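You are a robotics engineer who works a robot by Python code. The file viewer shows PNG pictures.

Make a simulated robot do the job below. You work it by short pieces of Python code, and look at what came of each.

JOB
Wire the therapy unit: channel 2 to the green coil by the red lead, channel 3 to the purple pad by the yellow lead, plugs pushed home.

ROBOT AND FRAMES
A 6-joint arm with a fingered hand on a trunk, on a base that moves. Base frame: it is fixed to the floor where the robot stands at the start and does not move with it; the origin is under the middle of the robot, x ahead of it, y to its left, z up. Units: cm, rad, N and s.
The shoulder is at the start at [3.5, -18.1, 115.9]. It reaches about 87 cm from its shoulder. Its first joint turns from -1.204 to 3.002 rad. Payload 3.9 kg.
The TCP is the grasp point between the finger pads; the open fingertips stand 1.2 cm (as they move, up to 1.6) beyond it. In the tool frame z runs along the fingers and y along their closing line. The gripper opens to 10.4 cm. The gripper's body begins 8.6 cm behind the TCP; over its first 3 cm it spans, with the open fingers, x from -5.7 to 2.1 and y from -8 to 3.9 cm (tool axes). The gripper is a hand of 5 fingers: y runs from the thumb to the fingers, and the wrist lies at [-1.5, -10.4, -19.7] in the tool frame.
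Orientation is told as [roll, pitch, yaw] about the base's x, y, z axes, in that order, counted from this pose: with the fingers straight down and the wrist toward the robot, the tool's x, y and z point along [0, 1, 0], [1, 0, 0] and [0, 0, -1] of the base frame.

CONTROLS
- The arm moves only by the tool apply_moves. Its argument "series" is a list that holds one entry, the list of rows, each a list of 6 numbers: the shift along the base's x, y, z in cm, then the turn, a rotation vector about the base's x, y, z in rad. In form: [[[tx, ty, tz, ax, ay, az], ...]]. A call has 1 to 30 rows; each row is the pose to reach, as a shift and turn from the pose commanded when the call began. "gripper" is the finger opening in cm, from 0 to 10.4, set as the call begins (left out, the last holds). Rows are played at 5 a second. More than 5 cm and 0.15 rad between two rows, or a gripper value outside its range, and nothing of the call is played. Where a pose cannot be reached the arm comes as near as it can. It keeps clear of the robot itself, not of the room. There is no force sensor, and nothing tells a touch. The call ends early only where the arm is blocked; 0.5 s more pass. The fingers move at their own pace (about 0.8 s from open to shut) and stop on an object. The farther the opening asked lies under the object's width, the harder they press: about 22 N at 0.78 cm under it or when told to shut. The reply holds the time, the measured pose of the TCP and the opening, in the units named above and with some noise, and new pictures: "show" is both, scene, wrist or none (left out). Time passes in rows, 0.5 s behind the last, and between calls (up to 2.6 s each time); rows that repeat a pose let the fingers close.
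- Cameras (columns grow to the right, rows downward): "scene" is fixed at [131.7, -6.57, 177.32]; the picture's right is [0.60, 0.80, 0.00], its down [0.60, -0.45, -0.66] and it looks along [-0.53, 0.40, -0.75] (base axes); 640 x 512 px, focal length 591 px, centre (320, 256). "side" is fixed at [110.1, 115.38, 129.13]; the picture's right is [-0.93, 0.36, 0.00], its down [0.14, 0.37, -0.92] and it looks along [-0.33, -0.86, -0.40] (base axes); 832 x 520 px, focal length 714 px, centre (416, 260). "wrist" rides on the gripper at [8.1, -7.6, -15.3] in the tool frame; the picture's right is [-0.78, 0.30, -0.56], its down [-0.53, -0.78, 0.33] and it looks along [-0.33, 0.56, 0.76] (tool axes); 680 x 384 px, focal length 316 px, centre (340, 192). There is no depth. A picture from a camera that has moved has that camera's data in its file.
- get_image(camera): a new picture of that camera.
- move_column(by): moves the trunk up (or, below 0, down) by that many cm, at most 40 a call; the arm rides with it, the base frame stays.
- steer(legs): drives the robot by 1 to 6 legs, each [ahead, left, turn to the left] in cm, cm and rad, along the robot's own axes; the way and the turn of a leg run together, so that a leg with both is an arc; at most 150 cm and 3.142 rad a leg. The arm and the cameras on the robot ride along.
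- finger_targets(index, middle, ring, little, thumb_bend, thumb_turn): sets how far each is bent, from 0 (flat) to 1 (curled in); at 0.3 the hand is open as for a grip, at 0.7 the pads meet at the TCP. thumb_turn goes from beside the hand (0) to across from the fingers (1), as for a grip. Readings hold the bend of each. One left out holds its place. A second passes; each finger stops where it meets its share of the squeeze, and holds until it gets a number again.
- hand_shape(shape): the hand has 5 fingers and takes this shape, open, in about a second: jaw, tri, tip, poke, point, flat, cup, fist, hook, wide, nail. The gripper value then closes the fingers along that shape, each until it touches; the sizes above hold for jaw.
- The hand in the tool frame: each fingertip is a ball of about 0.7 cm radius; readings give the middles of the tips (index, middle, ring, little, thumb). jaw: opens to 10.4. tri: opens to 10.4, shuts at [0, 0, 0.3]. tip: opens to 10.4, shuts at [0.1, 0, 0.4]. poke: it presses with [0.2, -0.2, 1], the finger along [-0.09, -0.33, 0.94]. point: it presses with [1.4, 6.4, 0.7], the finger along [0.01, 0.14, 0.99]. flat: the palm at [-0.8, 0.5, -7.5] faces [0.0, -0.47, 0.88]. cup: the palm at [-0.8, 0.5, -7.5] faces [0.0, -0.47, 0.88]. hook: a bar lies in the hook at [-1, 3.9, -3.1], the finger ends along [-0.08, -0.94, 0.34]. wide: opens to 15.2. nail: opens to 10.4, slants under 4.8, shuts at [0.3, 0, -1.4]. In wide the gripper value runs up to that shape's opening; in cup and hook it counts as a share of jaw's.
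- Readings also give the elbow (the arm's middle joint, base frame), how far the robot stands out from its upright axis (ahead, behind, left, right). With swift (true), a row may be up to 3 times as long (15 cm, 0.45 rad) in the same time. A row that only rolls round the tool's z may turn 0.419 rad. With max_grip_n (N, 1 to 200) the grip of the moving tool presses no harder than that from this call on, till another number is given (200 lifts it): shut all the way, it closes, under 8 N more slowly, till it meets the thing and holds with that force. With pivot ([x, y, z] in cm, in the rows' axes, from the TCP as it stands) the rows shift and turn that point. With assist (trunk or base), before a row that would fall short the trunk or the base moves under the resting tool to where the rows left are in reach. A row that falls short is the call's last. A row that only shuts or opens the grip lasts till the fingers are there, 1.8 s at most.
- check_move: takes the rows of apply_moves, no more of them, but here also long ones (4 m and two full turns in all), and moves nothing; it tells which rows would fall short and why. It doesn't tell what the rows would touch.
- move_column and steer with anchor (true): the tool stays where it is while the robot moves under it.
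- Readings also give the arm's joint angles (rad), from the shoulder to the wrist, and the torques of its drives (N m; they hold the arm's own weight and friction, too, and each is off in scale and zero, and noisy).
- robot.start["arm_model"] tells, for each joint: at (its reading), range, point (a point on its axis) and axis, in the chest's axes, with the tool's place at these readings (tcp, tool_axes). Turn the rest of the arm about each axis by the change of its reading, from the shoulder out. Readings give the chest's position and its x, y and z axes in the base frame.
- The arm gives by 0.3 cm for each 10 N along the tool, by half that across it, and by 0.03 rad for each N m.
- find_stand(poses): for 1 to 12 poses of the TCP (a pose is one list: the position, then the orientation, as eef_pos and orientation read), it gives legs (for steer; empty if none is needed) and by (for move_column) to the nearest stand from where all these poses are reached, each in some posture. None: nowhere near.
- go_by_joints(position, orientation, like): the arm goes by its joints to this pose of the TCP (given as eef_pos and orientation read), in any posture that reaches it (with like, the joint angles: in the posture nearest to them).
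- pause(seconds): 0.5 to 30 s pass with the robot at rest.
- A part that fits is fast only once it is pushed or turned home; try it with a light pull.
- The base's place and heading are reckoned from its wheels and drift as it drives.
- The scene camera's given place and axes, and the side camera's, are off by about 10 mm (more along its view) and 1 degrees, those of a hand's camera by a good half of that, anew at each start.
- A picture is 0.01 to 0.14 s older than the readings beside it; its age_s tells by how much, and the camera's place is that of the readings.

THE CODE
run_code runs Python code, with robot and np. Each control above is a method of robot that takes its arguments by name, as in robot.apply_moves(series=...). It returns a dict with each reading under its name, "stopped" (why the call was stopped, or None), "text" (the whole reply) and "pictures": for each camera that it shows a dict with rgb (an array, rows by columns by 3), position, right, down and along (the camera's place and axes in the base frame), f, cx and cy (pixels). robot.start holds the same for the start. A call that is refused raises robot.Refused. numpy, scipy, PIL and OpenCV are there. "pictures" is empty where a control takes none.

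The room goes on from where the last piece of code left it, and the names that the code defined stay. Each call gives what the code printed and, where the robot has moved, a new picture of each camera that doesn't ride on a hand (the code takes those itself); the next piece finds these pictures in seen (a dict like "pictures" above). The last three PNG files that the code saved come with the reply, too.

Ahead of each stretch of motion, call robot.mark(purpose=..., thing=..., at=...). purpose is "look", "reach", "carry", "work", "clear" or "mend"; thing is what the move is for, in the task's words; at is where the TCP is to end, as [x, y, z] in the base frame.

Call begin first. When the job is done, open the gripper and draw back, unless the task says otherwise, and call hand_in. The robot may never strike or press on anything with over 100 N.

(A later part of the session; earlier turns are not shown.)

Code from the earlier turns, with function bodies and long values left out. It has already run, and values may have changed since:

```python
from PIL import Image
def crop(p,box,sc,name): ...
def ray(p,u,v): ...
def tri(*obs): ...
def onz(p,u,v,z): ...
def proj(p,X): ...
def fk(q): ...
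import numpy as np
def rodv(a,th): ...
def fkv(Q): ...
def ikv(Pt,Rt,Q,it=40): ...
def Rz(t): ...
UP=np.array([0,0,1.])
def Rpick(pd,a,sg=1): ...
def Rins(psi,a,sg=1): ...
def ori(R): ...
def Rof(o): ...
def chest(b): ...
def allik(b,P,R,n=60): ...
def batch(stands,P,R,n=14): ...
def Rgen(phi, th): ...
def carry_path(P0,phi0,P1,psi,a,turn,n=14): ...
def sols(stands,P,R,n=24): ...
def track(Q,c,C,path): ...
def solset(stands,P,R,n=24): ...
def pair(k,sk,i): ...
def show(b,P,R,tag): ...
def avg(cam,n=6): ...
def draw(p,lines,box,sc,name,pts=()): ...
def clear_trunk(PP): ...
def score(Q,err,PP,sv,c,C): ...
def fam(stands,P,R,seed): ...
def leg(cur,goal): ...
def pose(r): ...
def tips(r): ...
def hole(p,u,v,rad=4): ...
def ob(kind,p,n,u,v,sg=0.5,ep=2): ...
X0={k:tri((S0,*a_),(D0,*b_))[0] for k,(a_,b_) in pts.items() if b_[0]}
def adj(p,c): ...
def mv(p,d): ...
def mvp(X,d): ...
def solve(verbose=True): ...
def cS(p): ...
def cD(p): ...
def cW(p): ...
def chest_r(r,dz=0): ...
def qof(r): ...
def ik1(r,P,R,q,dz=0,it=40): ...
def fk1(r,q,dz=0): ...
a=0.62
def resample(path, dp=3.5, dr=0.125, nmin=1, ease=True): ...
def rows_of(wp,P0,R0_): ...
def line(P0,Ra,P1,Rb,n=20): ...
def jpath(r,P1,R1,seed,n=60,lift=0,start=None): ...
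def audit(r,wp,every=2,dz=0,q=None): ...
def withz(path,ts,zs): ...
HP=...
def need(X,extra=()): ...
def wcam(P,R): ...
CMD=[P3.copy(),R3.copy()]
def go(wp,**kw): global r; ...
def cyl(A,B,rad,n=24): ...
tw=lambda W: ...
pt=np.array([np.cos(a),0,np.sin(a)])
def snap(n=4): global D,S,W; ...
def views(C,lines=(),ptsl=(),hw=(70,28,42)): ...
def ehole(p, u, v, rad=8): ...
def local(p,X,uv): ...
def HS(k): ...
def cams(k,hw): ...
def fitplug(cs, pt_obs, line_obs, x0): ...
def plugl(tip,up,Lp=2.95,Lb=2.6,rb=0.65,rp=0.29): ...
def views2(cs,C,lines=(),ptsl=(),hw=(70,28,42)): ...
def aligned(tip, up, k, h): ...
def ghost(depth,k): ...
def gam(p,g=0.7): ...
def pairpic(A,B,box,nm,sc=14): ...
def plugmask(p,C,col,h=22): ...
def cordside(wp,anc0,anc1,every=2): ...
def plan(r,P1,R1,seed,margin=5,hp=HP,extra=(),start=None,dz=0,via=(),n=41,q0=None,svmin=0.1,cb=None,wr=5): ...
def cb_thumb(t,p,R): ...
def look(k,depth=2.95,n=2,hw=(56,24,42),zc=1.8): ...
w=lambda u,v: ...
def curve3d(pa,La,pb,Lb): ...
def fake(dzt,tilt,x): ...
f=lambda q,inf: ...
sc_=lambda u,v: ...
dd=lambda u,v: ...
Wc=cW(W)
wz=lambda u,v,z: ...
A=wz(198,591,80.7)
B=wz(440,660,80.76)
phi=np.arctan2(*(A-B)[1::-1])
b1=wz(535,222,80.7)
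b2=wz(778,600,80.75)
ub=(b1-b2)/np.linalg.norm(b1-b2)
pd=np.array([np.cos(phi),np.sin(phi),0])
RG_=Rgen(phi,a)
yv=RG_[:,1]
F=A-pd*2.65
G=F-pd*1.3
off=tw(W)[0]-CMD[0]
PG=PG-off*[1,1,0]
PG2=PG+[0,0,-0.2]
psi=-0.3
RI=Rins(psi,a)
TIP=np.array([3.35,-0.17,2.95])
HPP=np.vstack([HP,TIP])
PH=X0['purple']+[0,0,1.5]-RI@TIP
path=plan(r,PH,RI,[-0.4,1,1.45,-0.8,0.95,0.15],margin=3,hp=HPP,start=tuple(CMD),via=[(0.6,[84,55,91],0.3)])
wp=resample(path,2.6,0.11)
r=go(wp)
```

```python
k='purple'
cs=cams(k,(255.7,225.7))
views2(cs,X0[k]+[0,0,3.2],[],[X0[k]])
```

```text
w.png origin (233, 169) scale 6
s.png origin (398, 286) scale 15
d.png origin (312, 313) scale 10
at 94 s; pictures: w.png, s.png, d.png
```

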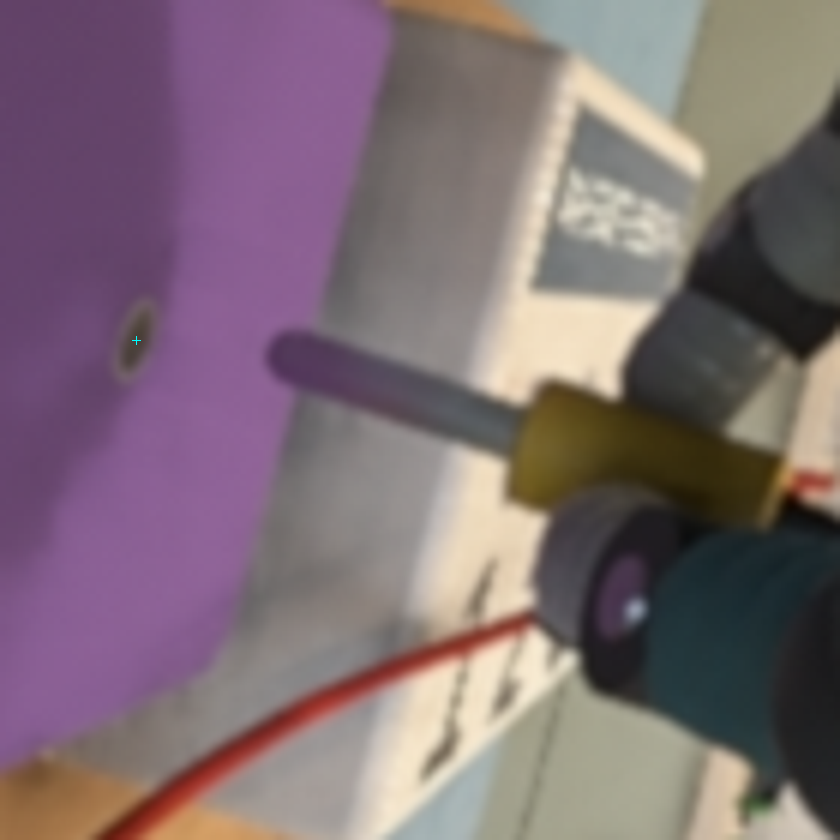

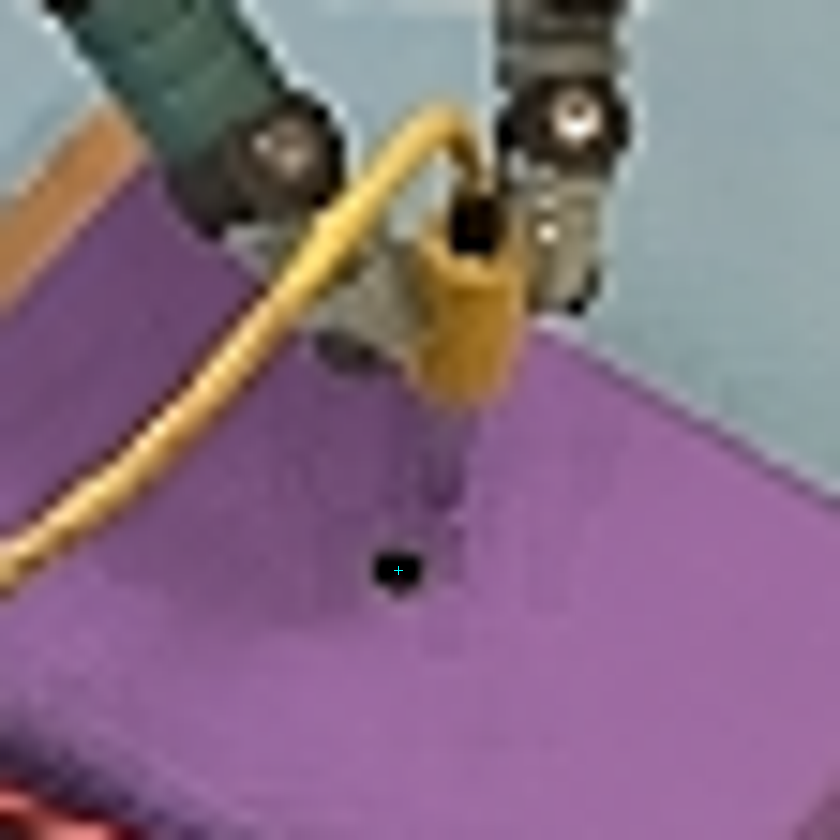

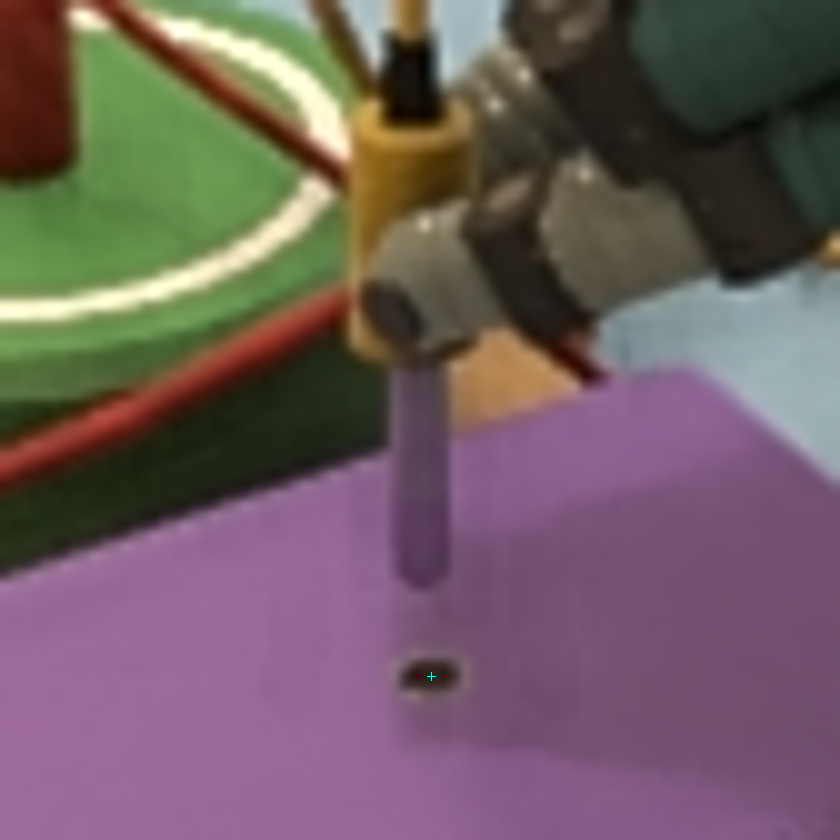

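```python
w=lambda u,v:(233+u/6,169+v/6);s=lambda u,v:(398+u/15,286+v/15);d_=lambda u,v:(312+u/10,313+v/10)
tip,up=fitplug(cs,[(0,0.3,*w(294,357),.3),(0,2.95,*w(528,439),.4),(1,0.3,*s(440,495),.4),(1,2.95,*s(462,368),.4),(1,5.55,*s(472,255),.3),(2,0.3,*d_(421,562),.25),(2,5.55,*d_(413,122),.25)],[(0,*w(400,391),.3),(0,*w(500,425),.3),(0,*w(768,520),.8),(2,*d_(419,400),.3),(2,*d_(411,50),.4)],X0[k]+[0,0,1.5])
print(tip-X0[k],up)
views2(cs,X0[k]+[0,0,3.2],plugl(tip,up),[X0[k]])
Pm,Rm=tw(W);print('tip in tool',Rm.T@(tip-Pm),'dir',Rm.T@-up,pt)
```

```text
res [ 0.53  0.21  1.05 -0.09 -0.1   0.71  0.67  0.13 -0.29  0.98 -0.13 -0.49  0.05 -0.25 -0.73 -0.9   0.25  0.26 -0.12]
[0.15 0.33 1.35] [-0.03 -0.05  1.  ]
w.png origin (233, 169) scale 6
s.png origin (398, 286) scale 15
d.png origin (312, 313) scale 10
tip in tool [3.64 0.31 3.09] dir [0.81 0.06 0.59] [0.81 0.   0.58]
at 94 s; pictures: w.png, s.png, d.png
```

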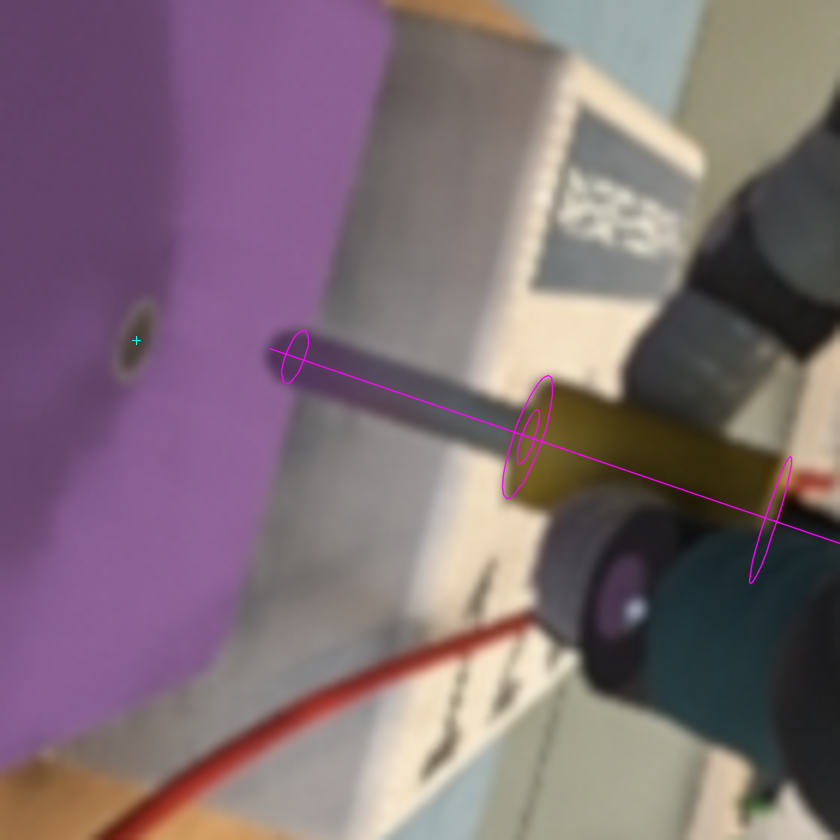

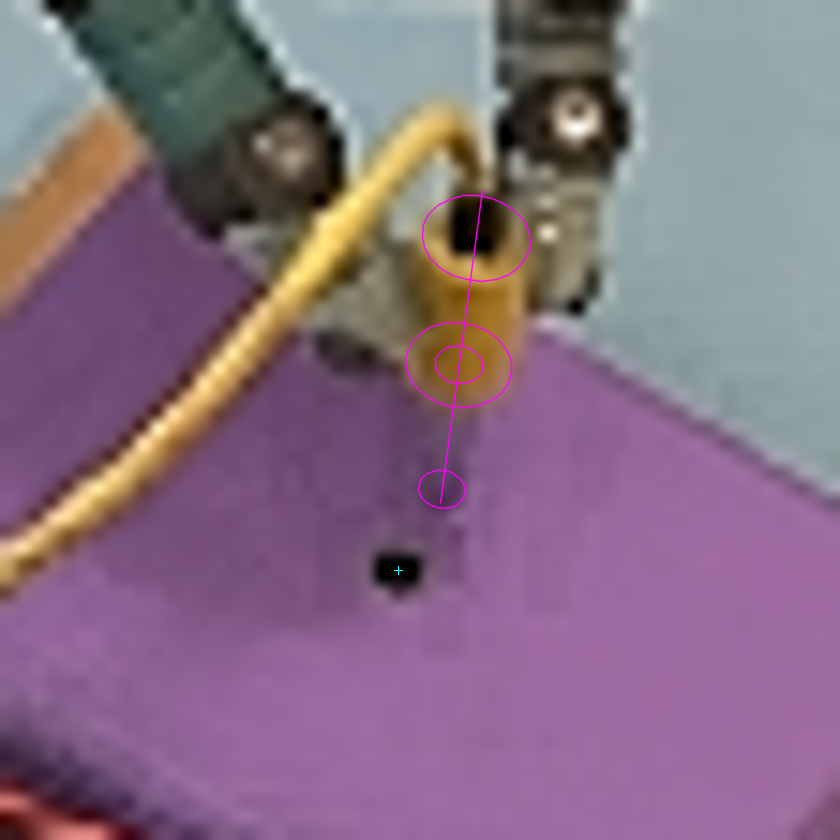

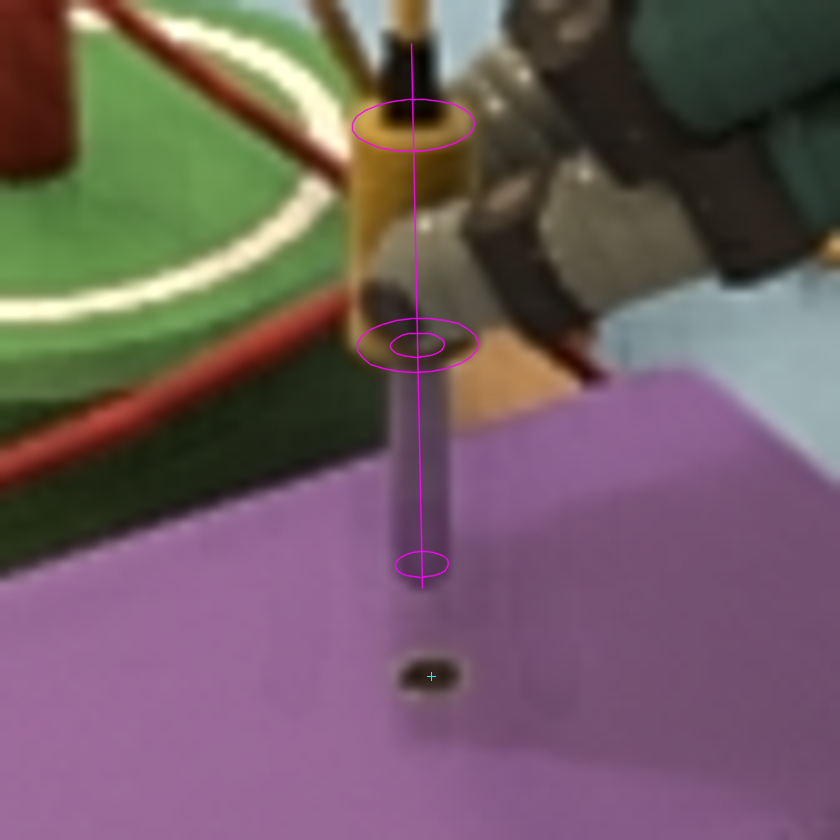

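```python
Pa,Ra=aligned(tip,up,k,0.35)
print(Pa-CMD[0])
robot.mark(purpose='carry',thing='yellow lead plug to the purple pad',at=list(map(float,Pa)))
r=go(line(CMD[0],CMD[1],Pa,Ra,4)[1:])
snap(4)
print(proj(gam(cW(W)),X0[k]))
cs=cams(k,proj(gam(cW(W)),X0[k])+[2.4,1.2])
views2(cs,X0[k]+[0,0,2.6],[],[X0[k]])
```

```text
[-0.01 -0.07 -0.99]
t 94.4 stopped None pos [93.21 51.98 90.47] off [-0.04 -0.05  0.1 ] rot off [-0.001, -0.005, -0.004] grip 0.69 q [-0.53  1.01  1.57 -0.79  0.72  0.13] trunk [-42.7, 3.0]
[271.84 225.15]
w.png origin (241, 169) scale 6
s.png origin (398, 287) scale 15
d.png origin (312, 318) scale 10
at 94 s; pictures: scene, side, w.png, s.png, d.png
```

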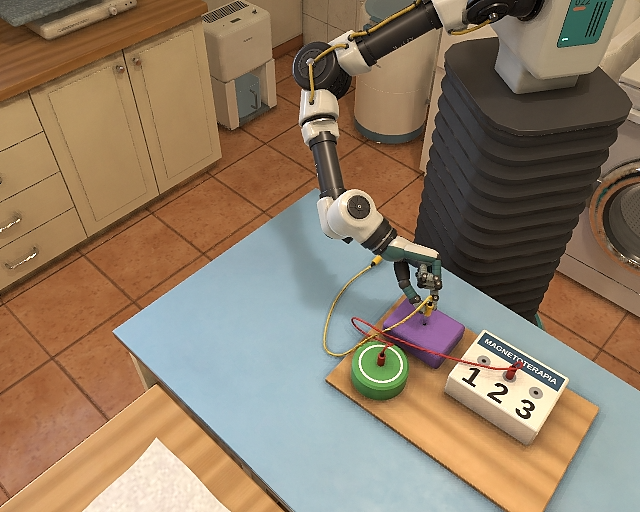

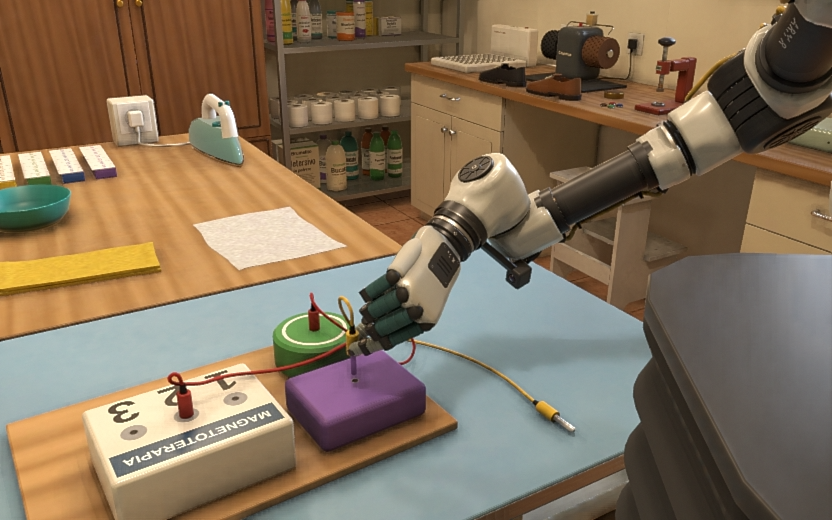

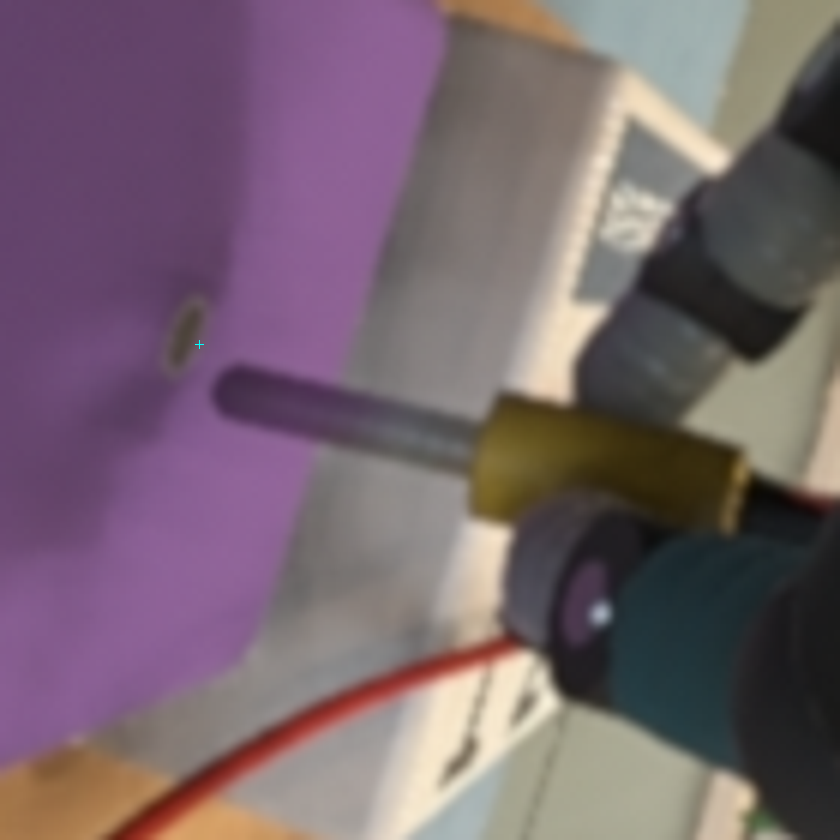

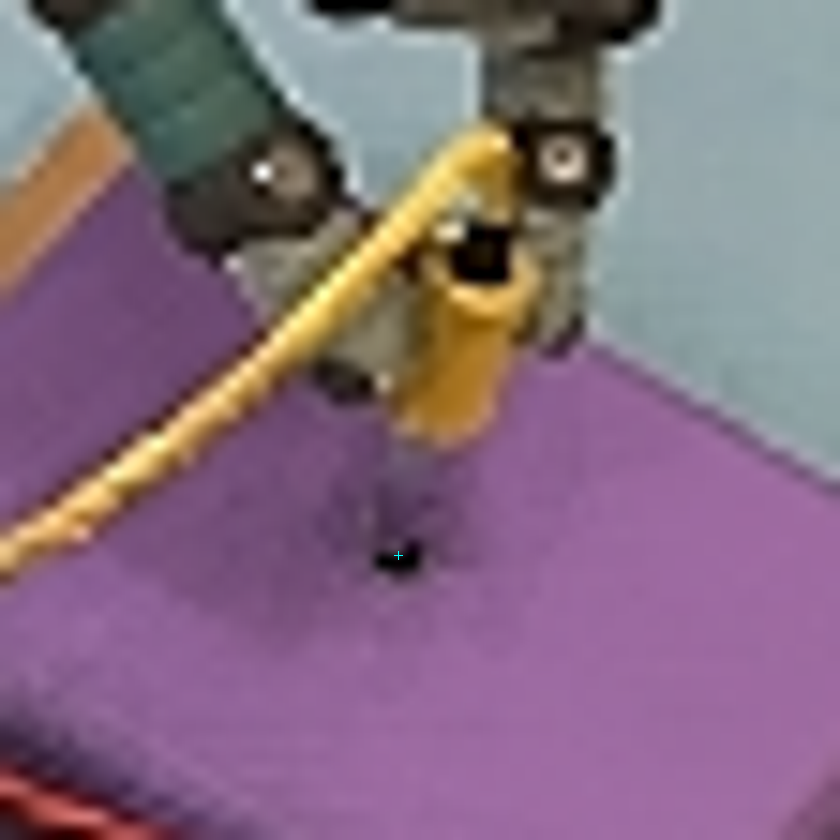

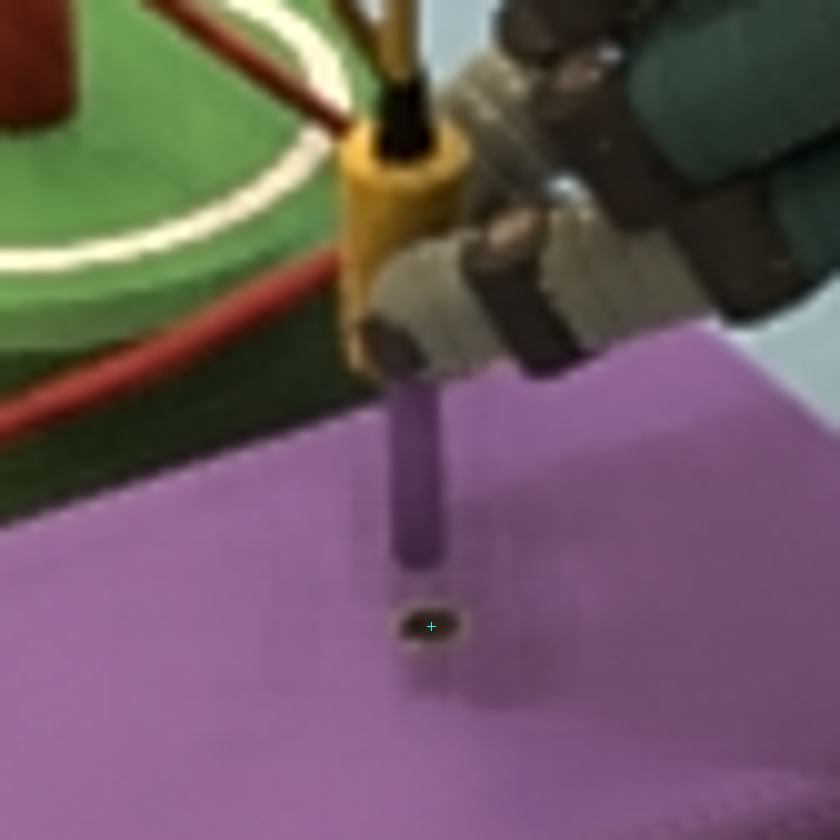

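```python
w=lambda u,v:(241+u/6,169+v/6);s=lambda u,v:(398+u/15,287+v/15);d_=lambda u,v:(312+u/10,318+v/10)
cs=cams(k,w(187,336))
tip,up=fitplug(cs,[(0,0.3,*w(241,391),.3),(0,2.95,*w(488,455),.4),(1,0.3,*s(402,528),.8),(1,2.95,*s(444,402),.4),(1,5.55,*s(482,275),.3),(2,0.3,*d_(418,545),.25),(2,5.55,*d_(405,157),.25)],[(0,*w(350,418),.3),(0,*w(460,447),.3),(0,*w(732,518),.8),(2,*d_(414,400),.3),(2,*d_(402,90),.4)],X0[k]+[0,0,0.5])
print(tip-X0[k],up)
views2(cs,X0[k]+[0,0,2.6],plugl(tip,up),[X0[k]])
Pm,Rm=tw(W);print('tip in tool',Rm.T@(tip-Pm),'dir',Rm.T@-up,pt)
print(r['text'])
p=robot.get_image(camera='wrist');print(p['text'])
```

```text
res [-0.06  0.46  0.59 -0.42  1.04 -0.54  1.75 -0.2   1.    0.15 -0.01 -0.73  0.56  0.56 -0.36  0.29  0.56  0.45  0.23]
[ 0.01 -0.38  0.5 ] [0.02 0.09 1.  ]
w.png origin (239, 167) scale 6
s.png origin (398, 287) scale 15
d.png origin (312, 318) scale 10
tip in tool [ 3.36 -0.09  3.11] dir [ 0.81 -0.03  0.59] [0.81 0.   0.58]
t: 94.4
eef_pos: [93.21, 51.98, 90.47]
orientation: [-0.944, 0.06, 1.267]
grip_width: 0.69
shape: tip
bend: [0.66, 1.0, 1.0, 1.0, 0.67, 1.0]
fingertips: [[0.14, 1.12, 0.41], [-0.69, -0.18, -5.92], [-2.56, -0.42, -6.6], [-3.7, -0.59, -7.03], [-0.01, -1.19, 0.34]]
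joint angles: [-0.531, 1.007, 0.0, 1.571, -0.787, 0.723, 0.129]
joint torques: [2.79, 12.25, -1.03, 4.41, 0.8, 0.17, 0.02]
elbow: [50.84, 60.48, 115.49]
joints allow a turn about the tool's z of: [1.571, -2.094]
trunk travel left (down, up): [-42.7, 3.0]
robot x, y, heading: [74.9, 99.68, -0.427]
stands out: [38.4, 32.0, 29.1, 55.4]
chest position: [71.82, 100.93, 132.32]
chest axes: [[0.9099, -0.4148, -0.0025], [0.4149, 0.9099, 0.0039], [0.0007, -0.0046, 1.0]]
taken
at 94 s; pictures: w.png, s.png, d.png
```

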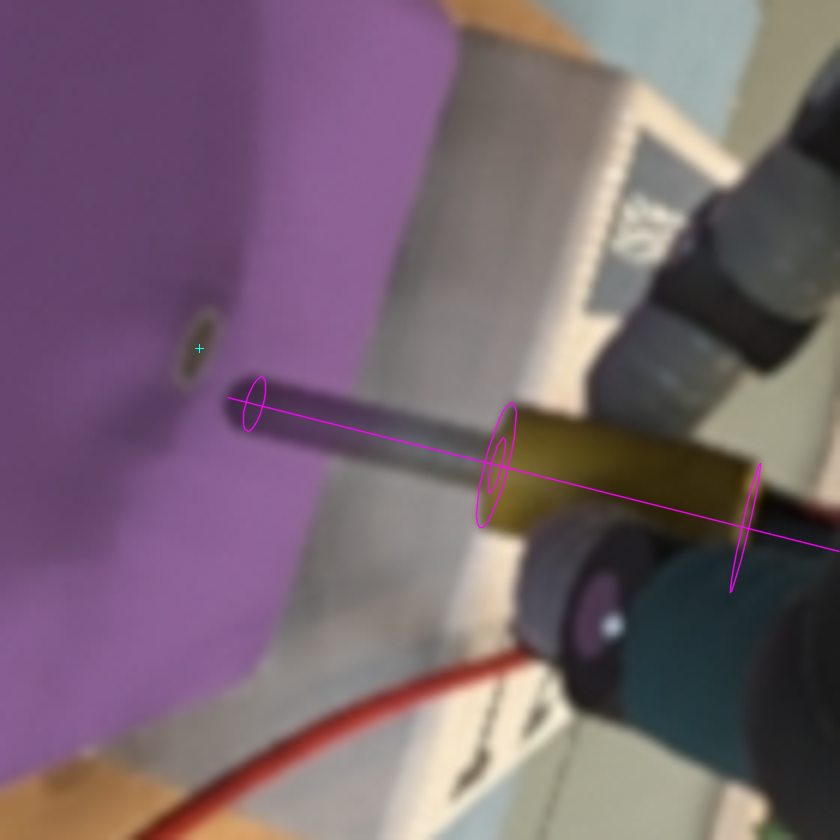

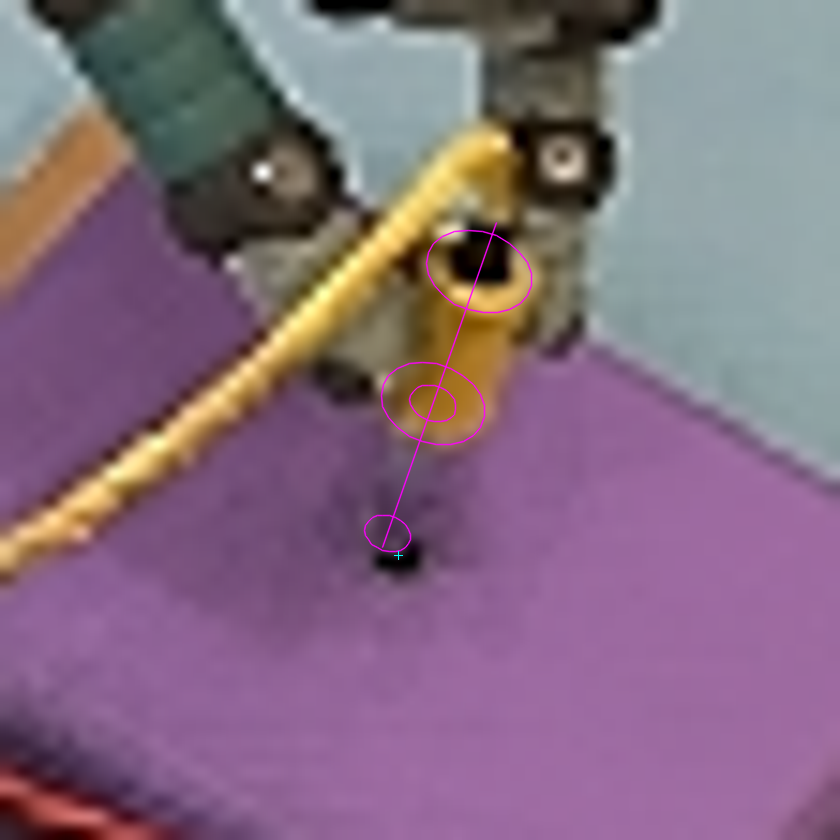

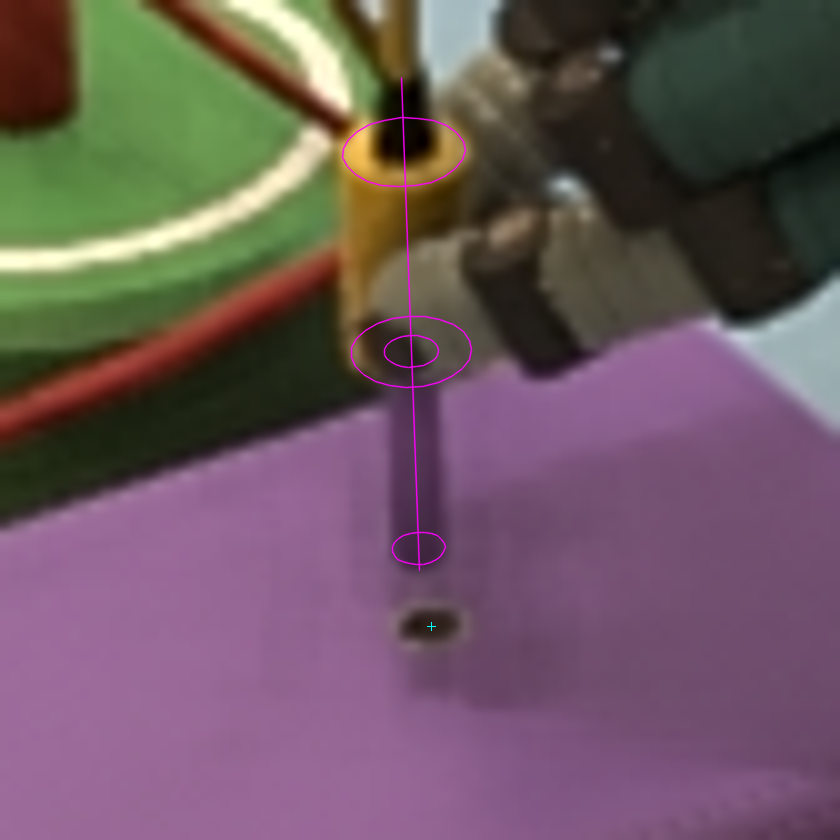

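```python
Pa,Ra=aligned(tip,up,k,0.3)
print(Pa-CMD[0])
r=go(line(CMD[0],CMD[1],Pa,Ra,3)[1:])
snap(4)
hwv=proj(gam(cW(W)),X0[k]);print(hwv)
cs=cams(k,hwv)
Pm,Rm=tw(W);tp_=Pm+Rm@[3.36,-0.09,3.11]
views2(cs,X0[k]+[0,0,2.6],[],[X0[k]])
```

```text
[-0.12 -0.01 -0.18]
t 95.3 stopped None pos [93.11 52.07 90.25] off [-0.02  0.05  0.06] rot off [-0.0, -0.003, -0.005] grip 0.7 q [-0.49  0.96  1.51 -0.76  0.82  0.14] trunk [-42.7, 3.0]
[270.82 233.44]
w.png origin (240, 173) scale 6
s.png origin (398, 287) scale 15
d.png origin (312, 318) scale 10
at 95 s; pictures: scene, side, w.png, s.png, d.png
```

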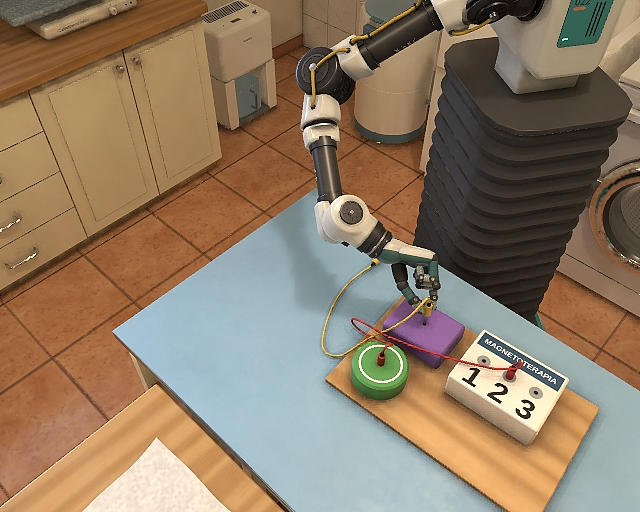

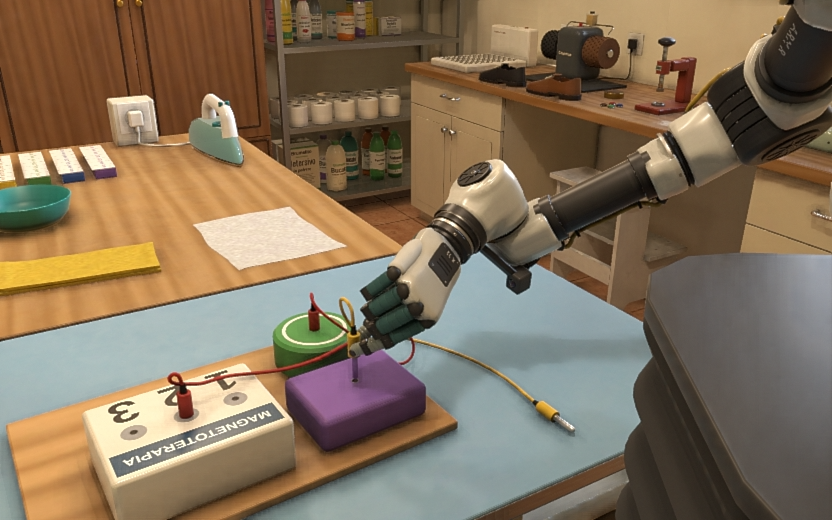

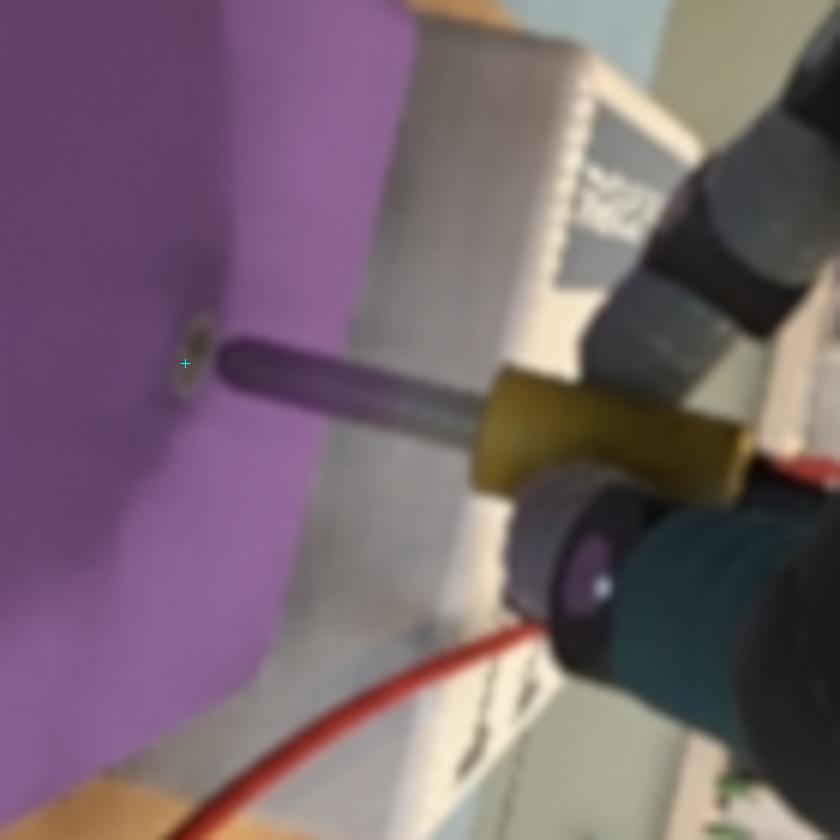

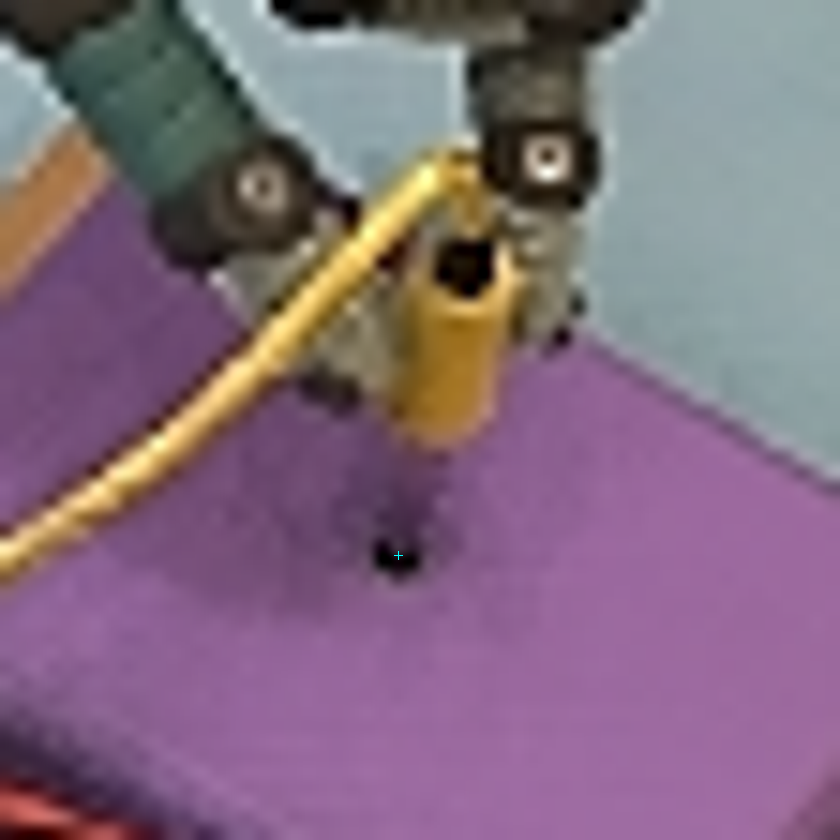

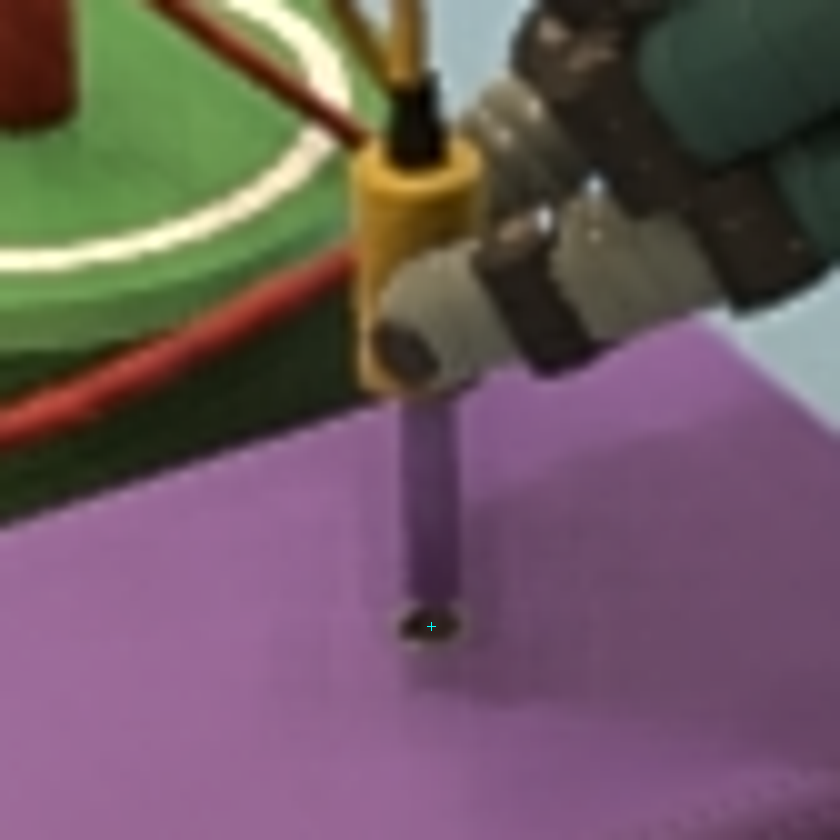

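```python
w=lambda u,v:(240+u/6,173+v/6);s=lambda u,v:(398+u/15,287+v/15);d_=lambda u,v:(312+u/10,318+v/10)
cs=cams(k,w(196,355))
tip,up=fitplug(cs,[(0,0.3,*w(244,363),.3),(0,2.95,*w(491,429),.4),(1,2.95,*s(441,406),.4),(1,5.55,*s(462,282),.3),(2,0.3,*d_(435,582),.25),(2,5.55,*d_(419,166),.25)],[(0,*w(350,391),.3),(0,*w(460,420),.3),(0,*w(738,491),.8),(2,*d_(430,420),.3),(2,*d_(415,100),.4)],X0[k]+[0,0,0.5])
print(tip-X0[k],up)
if np.linalg.norm((tip-X0[k])[:2])<0.16:
    Pe=CMD[0]-(tip-X0[k]);Re=CMD[1].copy()
    robot.mark(purpose='work',thing='yellow lead plug into the purple pad',at=list(map(float,Pe-[0,0,1.8])))
    r=go([(Pe+[0,0,z],Re) for z in (0.15,-0.2,-0.6,-1.1,-1.5,-1.8)])
    look(k,1.8)
```

```text
res [-0.39  0.2   0.7  -0.36  1.9   0.04  0.89  0.21 -0.05 -0.34  0.57  0.37  0.01  0.39  0.04  0.57  0.05]
[-0.06  0.03  0.25] [ 0.   -0.01  1.  ]
t 96.9 stopped None pos [93.12 52.02 88.18] off [-0.07  0.03  0.04] rot off [-0.002, -0.003, -0.005] grip 0.74 q [-0.43  0.89  1.43 -0.84  0.88  0.14] trunk [-42.7, 3.0]
w.png origin (271, 190) scale 8
s.png origin (401, 294) scale 18
d.png origin (312, 324) scale 10
at 97 s; pictures: scene, side, w.png, s.png, d.png
```

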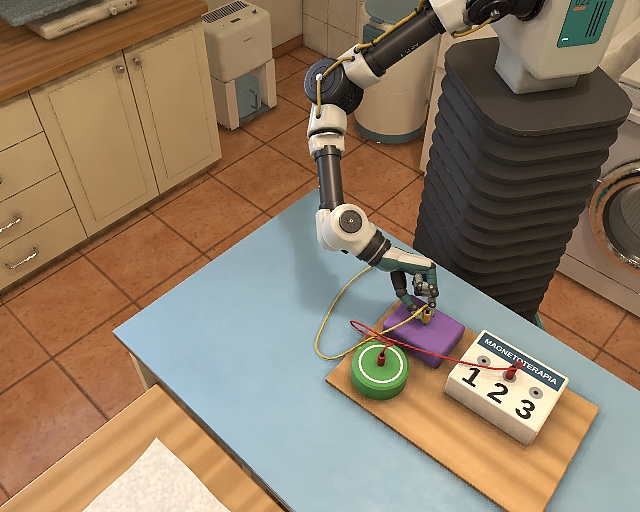

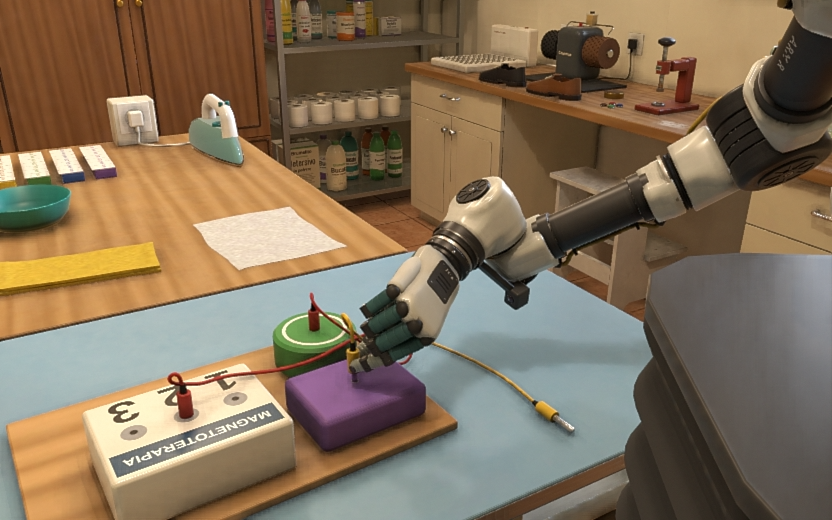

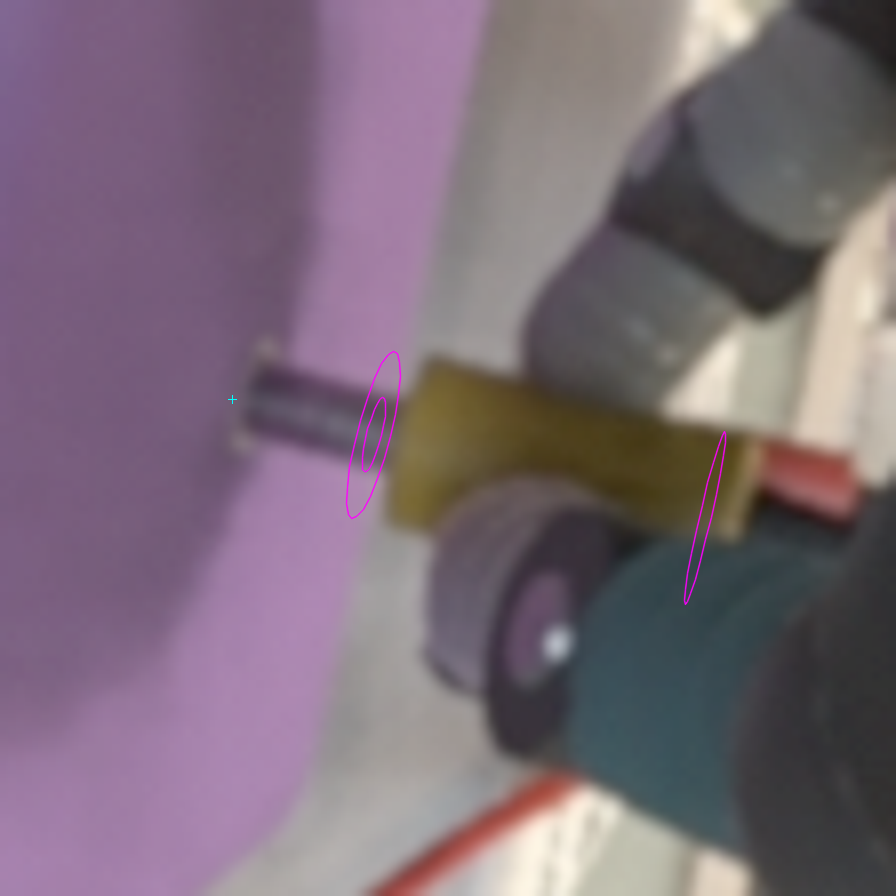

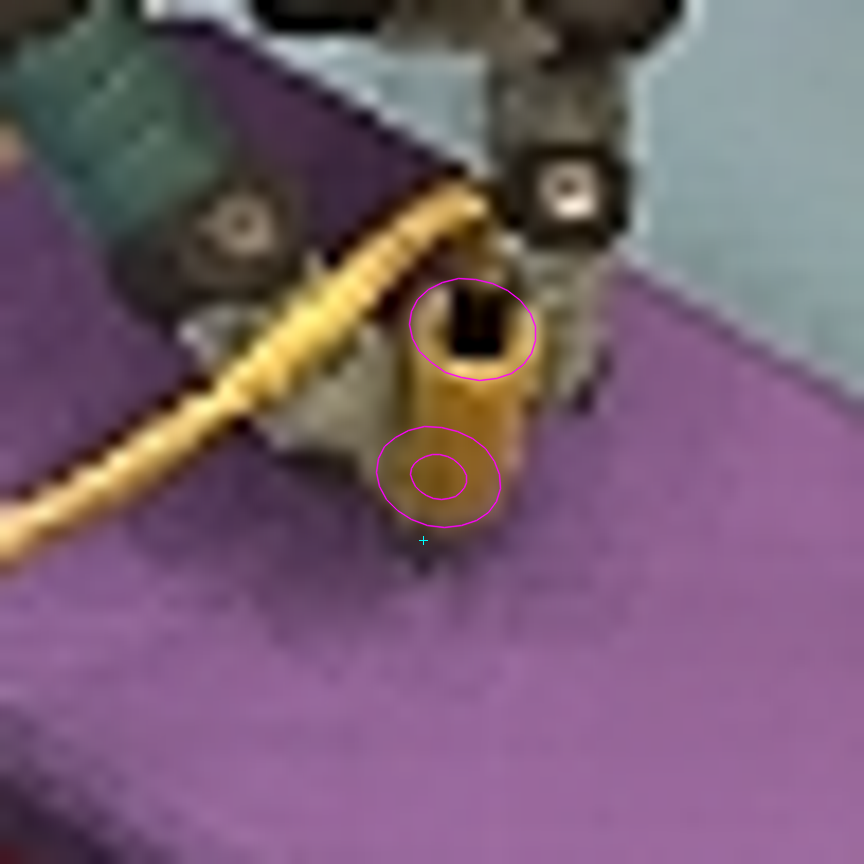

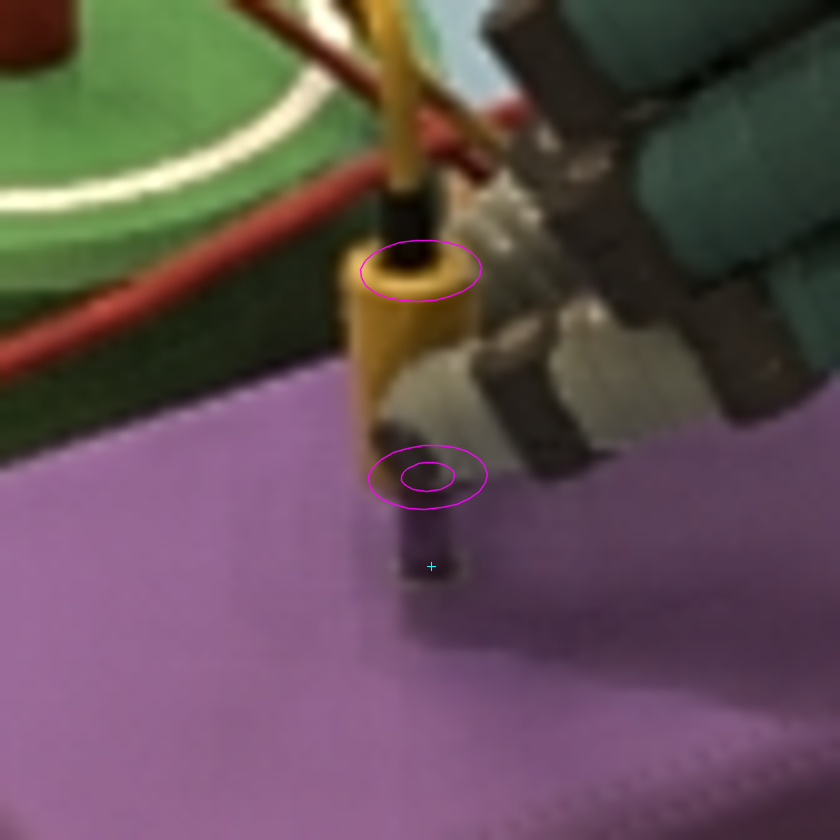

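```python
psi=-0.3;hv=np.array([np.cos(psi),np.sin(psi),0]);lv=np.array([-np.sin(psi),np.cos(psi),0])
P0=CMD[0].copy();Pg=P0+0.35*hv-0.05*lv+0.3*UP
robot.mark(purpose='work',thing='push the yellow plug home in the purple pad',at=list(map(float,Pg-[0,0,2.0])))
r=go([(P0,Re),(Pg,Re)],gripper=1.7)
r=go([(Pg,Re)],gripper=0,max_grip_n=25)
print(r['fingertips'])
look(k,1.8)
```

```text
t 98.5 stopped None pos [93.4  51.96 88.42] off [-0.11  0.12 -0.02] rot off [-0.002, -0.003, -0.005] grip 1.63 q [-0.42  0.89  1.43 -0.85  0.88  0.15] trunk [-42.7, 3.0]
t 99.5 stopped None pos [93.39 51.97 88.43] off [-0.12  0.13 -0.01] rot off [-0.0, -0.003, -0.005] grip 0.7 q [-0.42  0.89  1.43 -0.85  0.88  0.15] trunk [-42.7, 3.0]
[[0.16, 1.03, 0.35], [-0.94, -0.29, -5.19], [-2.49, -0.67, -5.97], [-3.6, -0.72, -6.57], [0.06, -1.21, 0.31]]
w.png origin (269, 188) scale 8
s.png origin (401, 294) scale 18
d.png origin (312, 324) scale 10
at 100 s; pictures: scene, side, w.png, s.png, d.png
```

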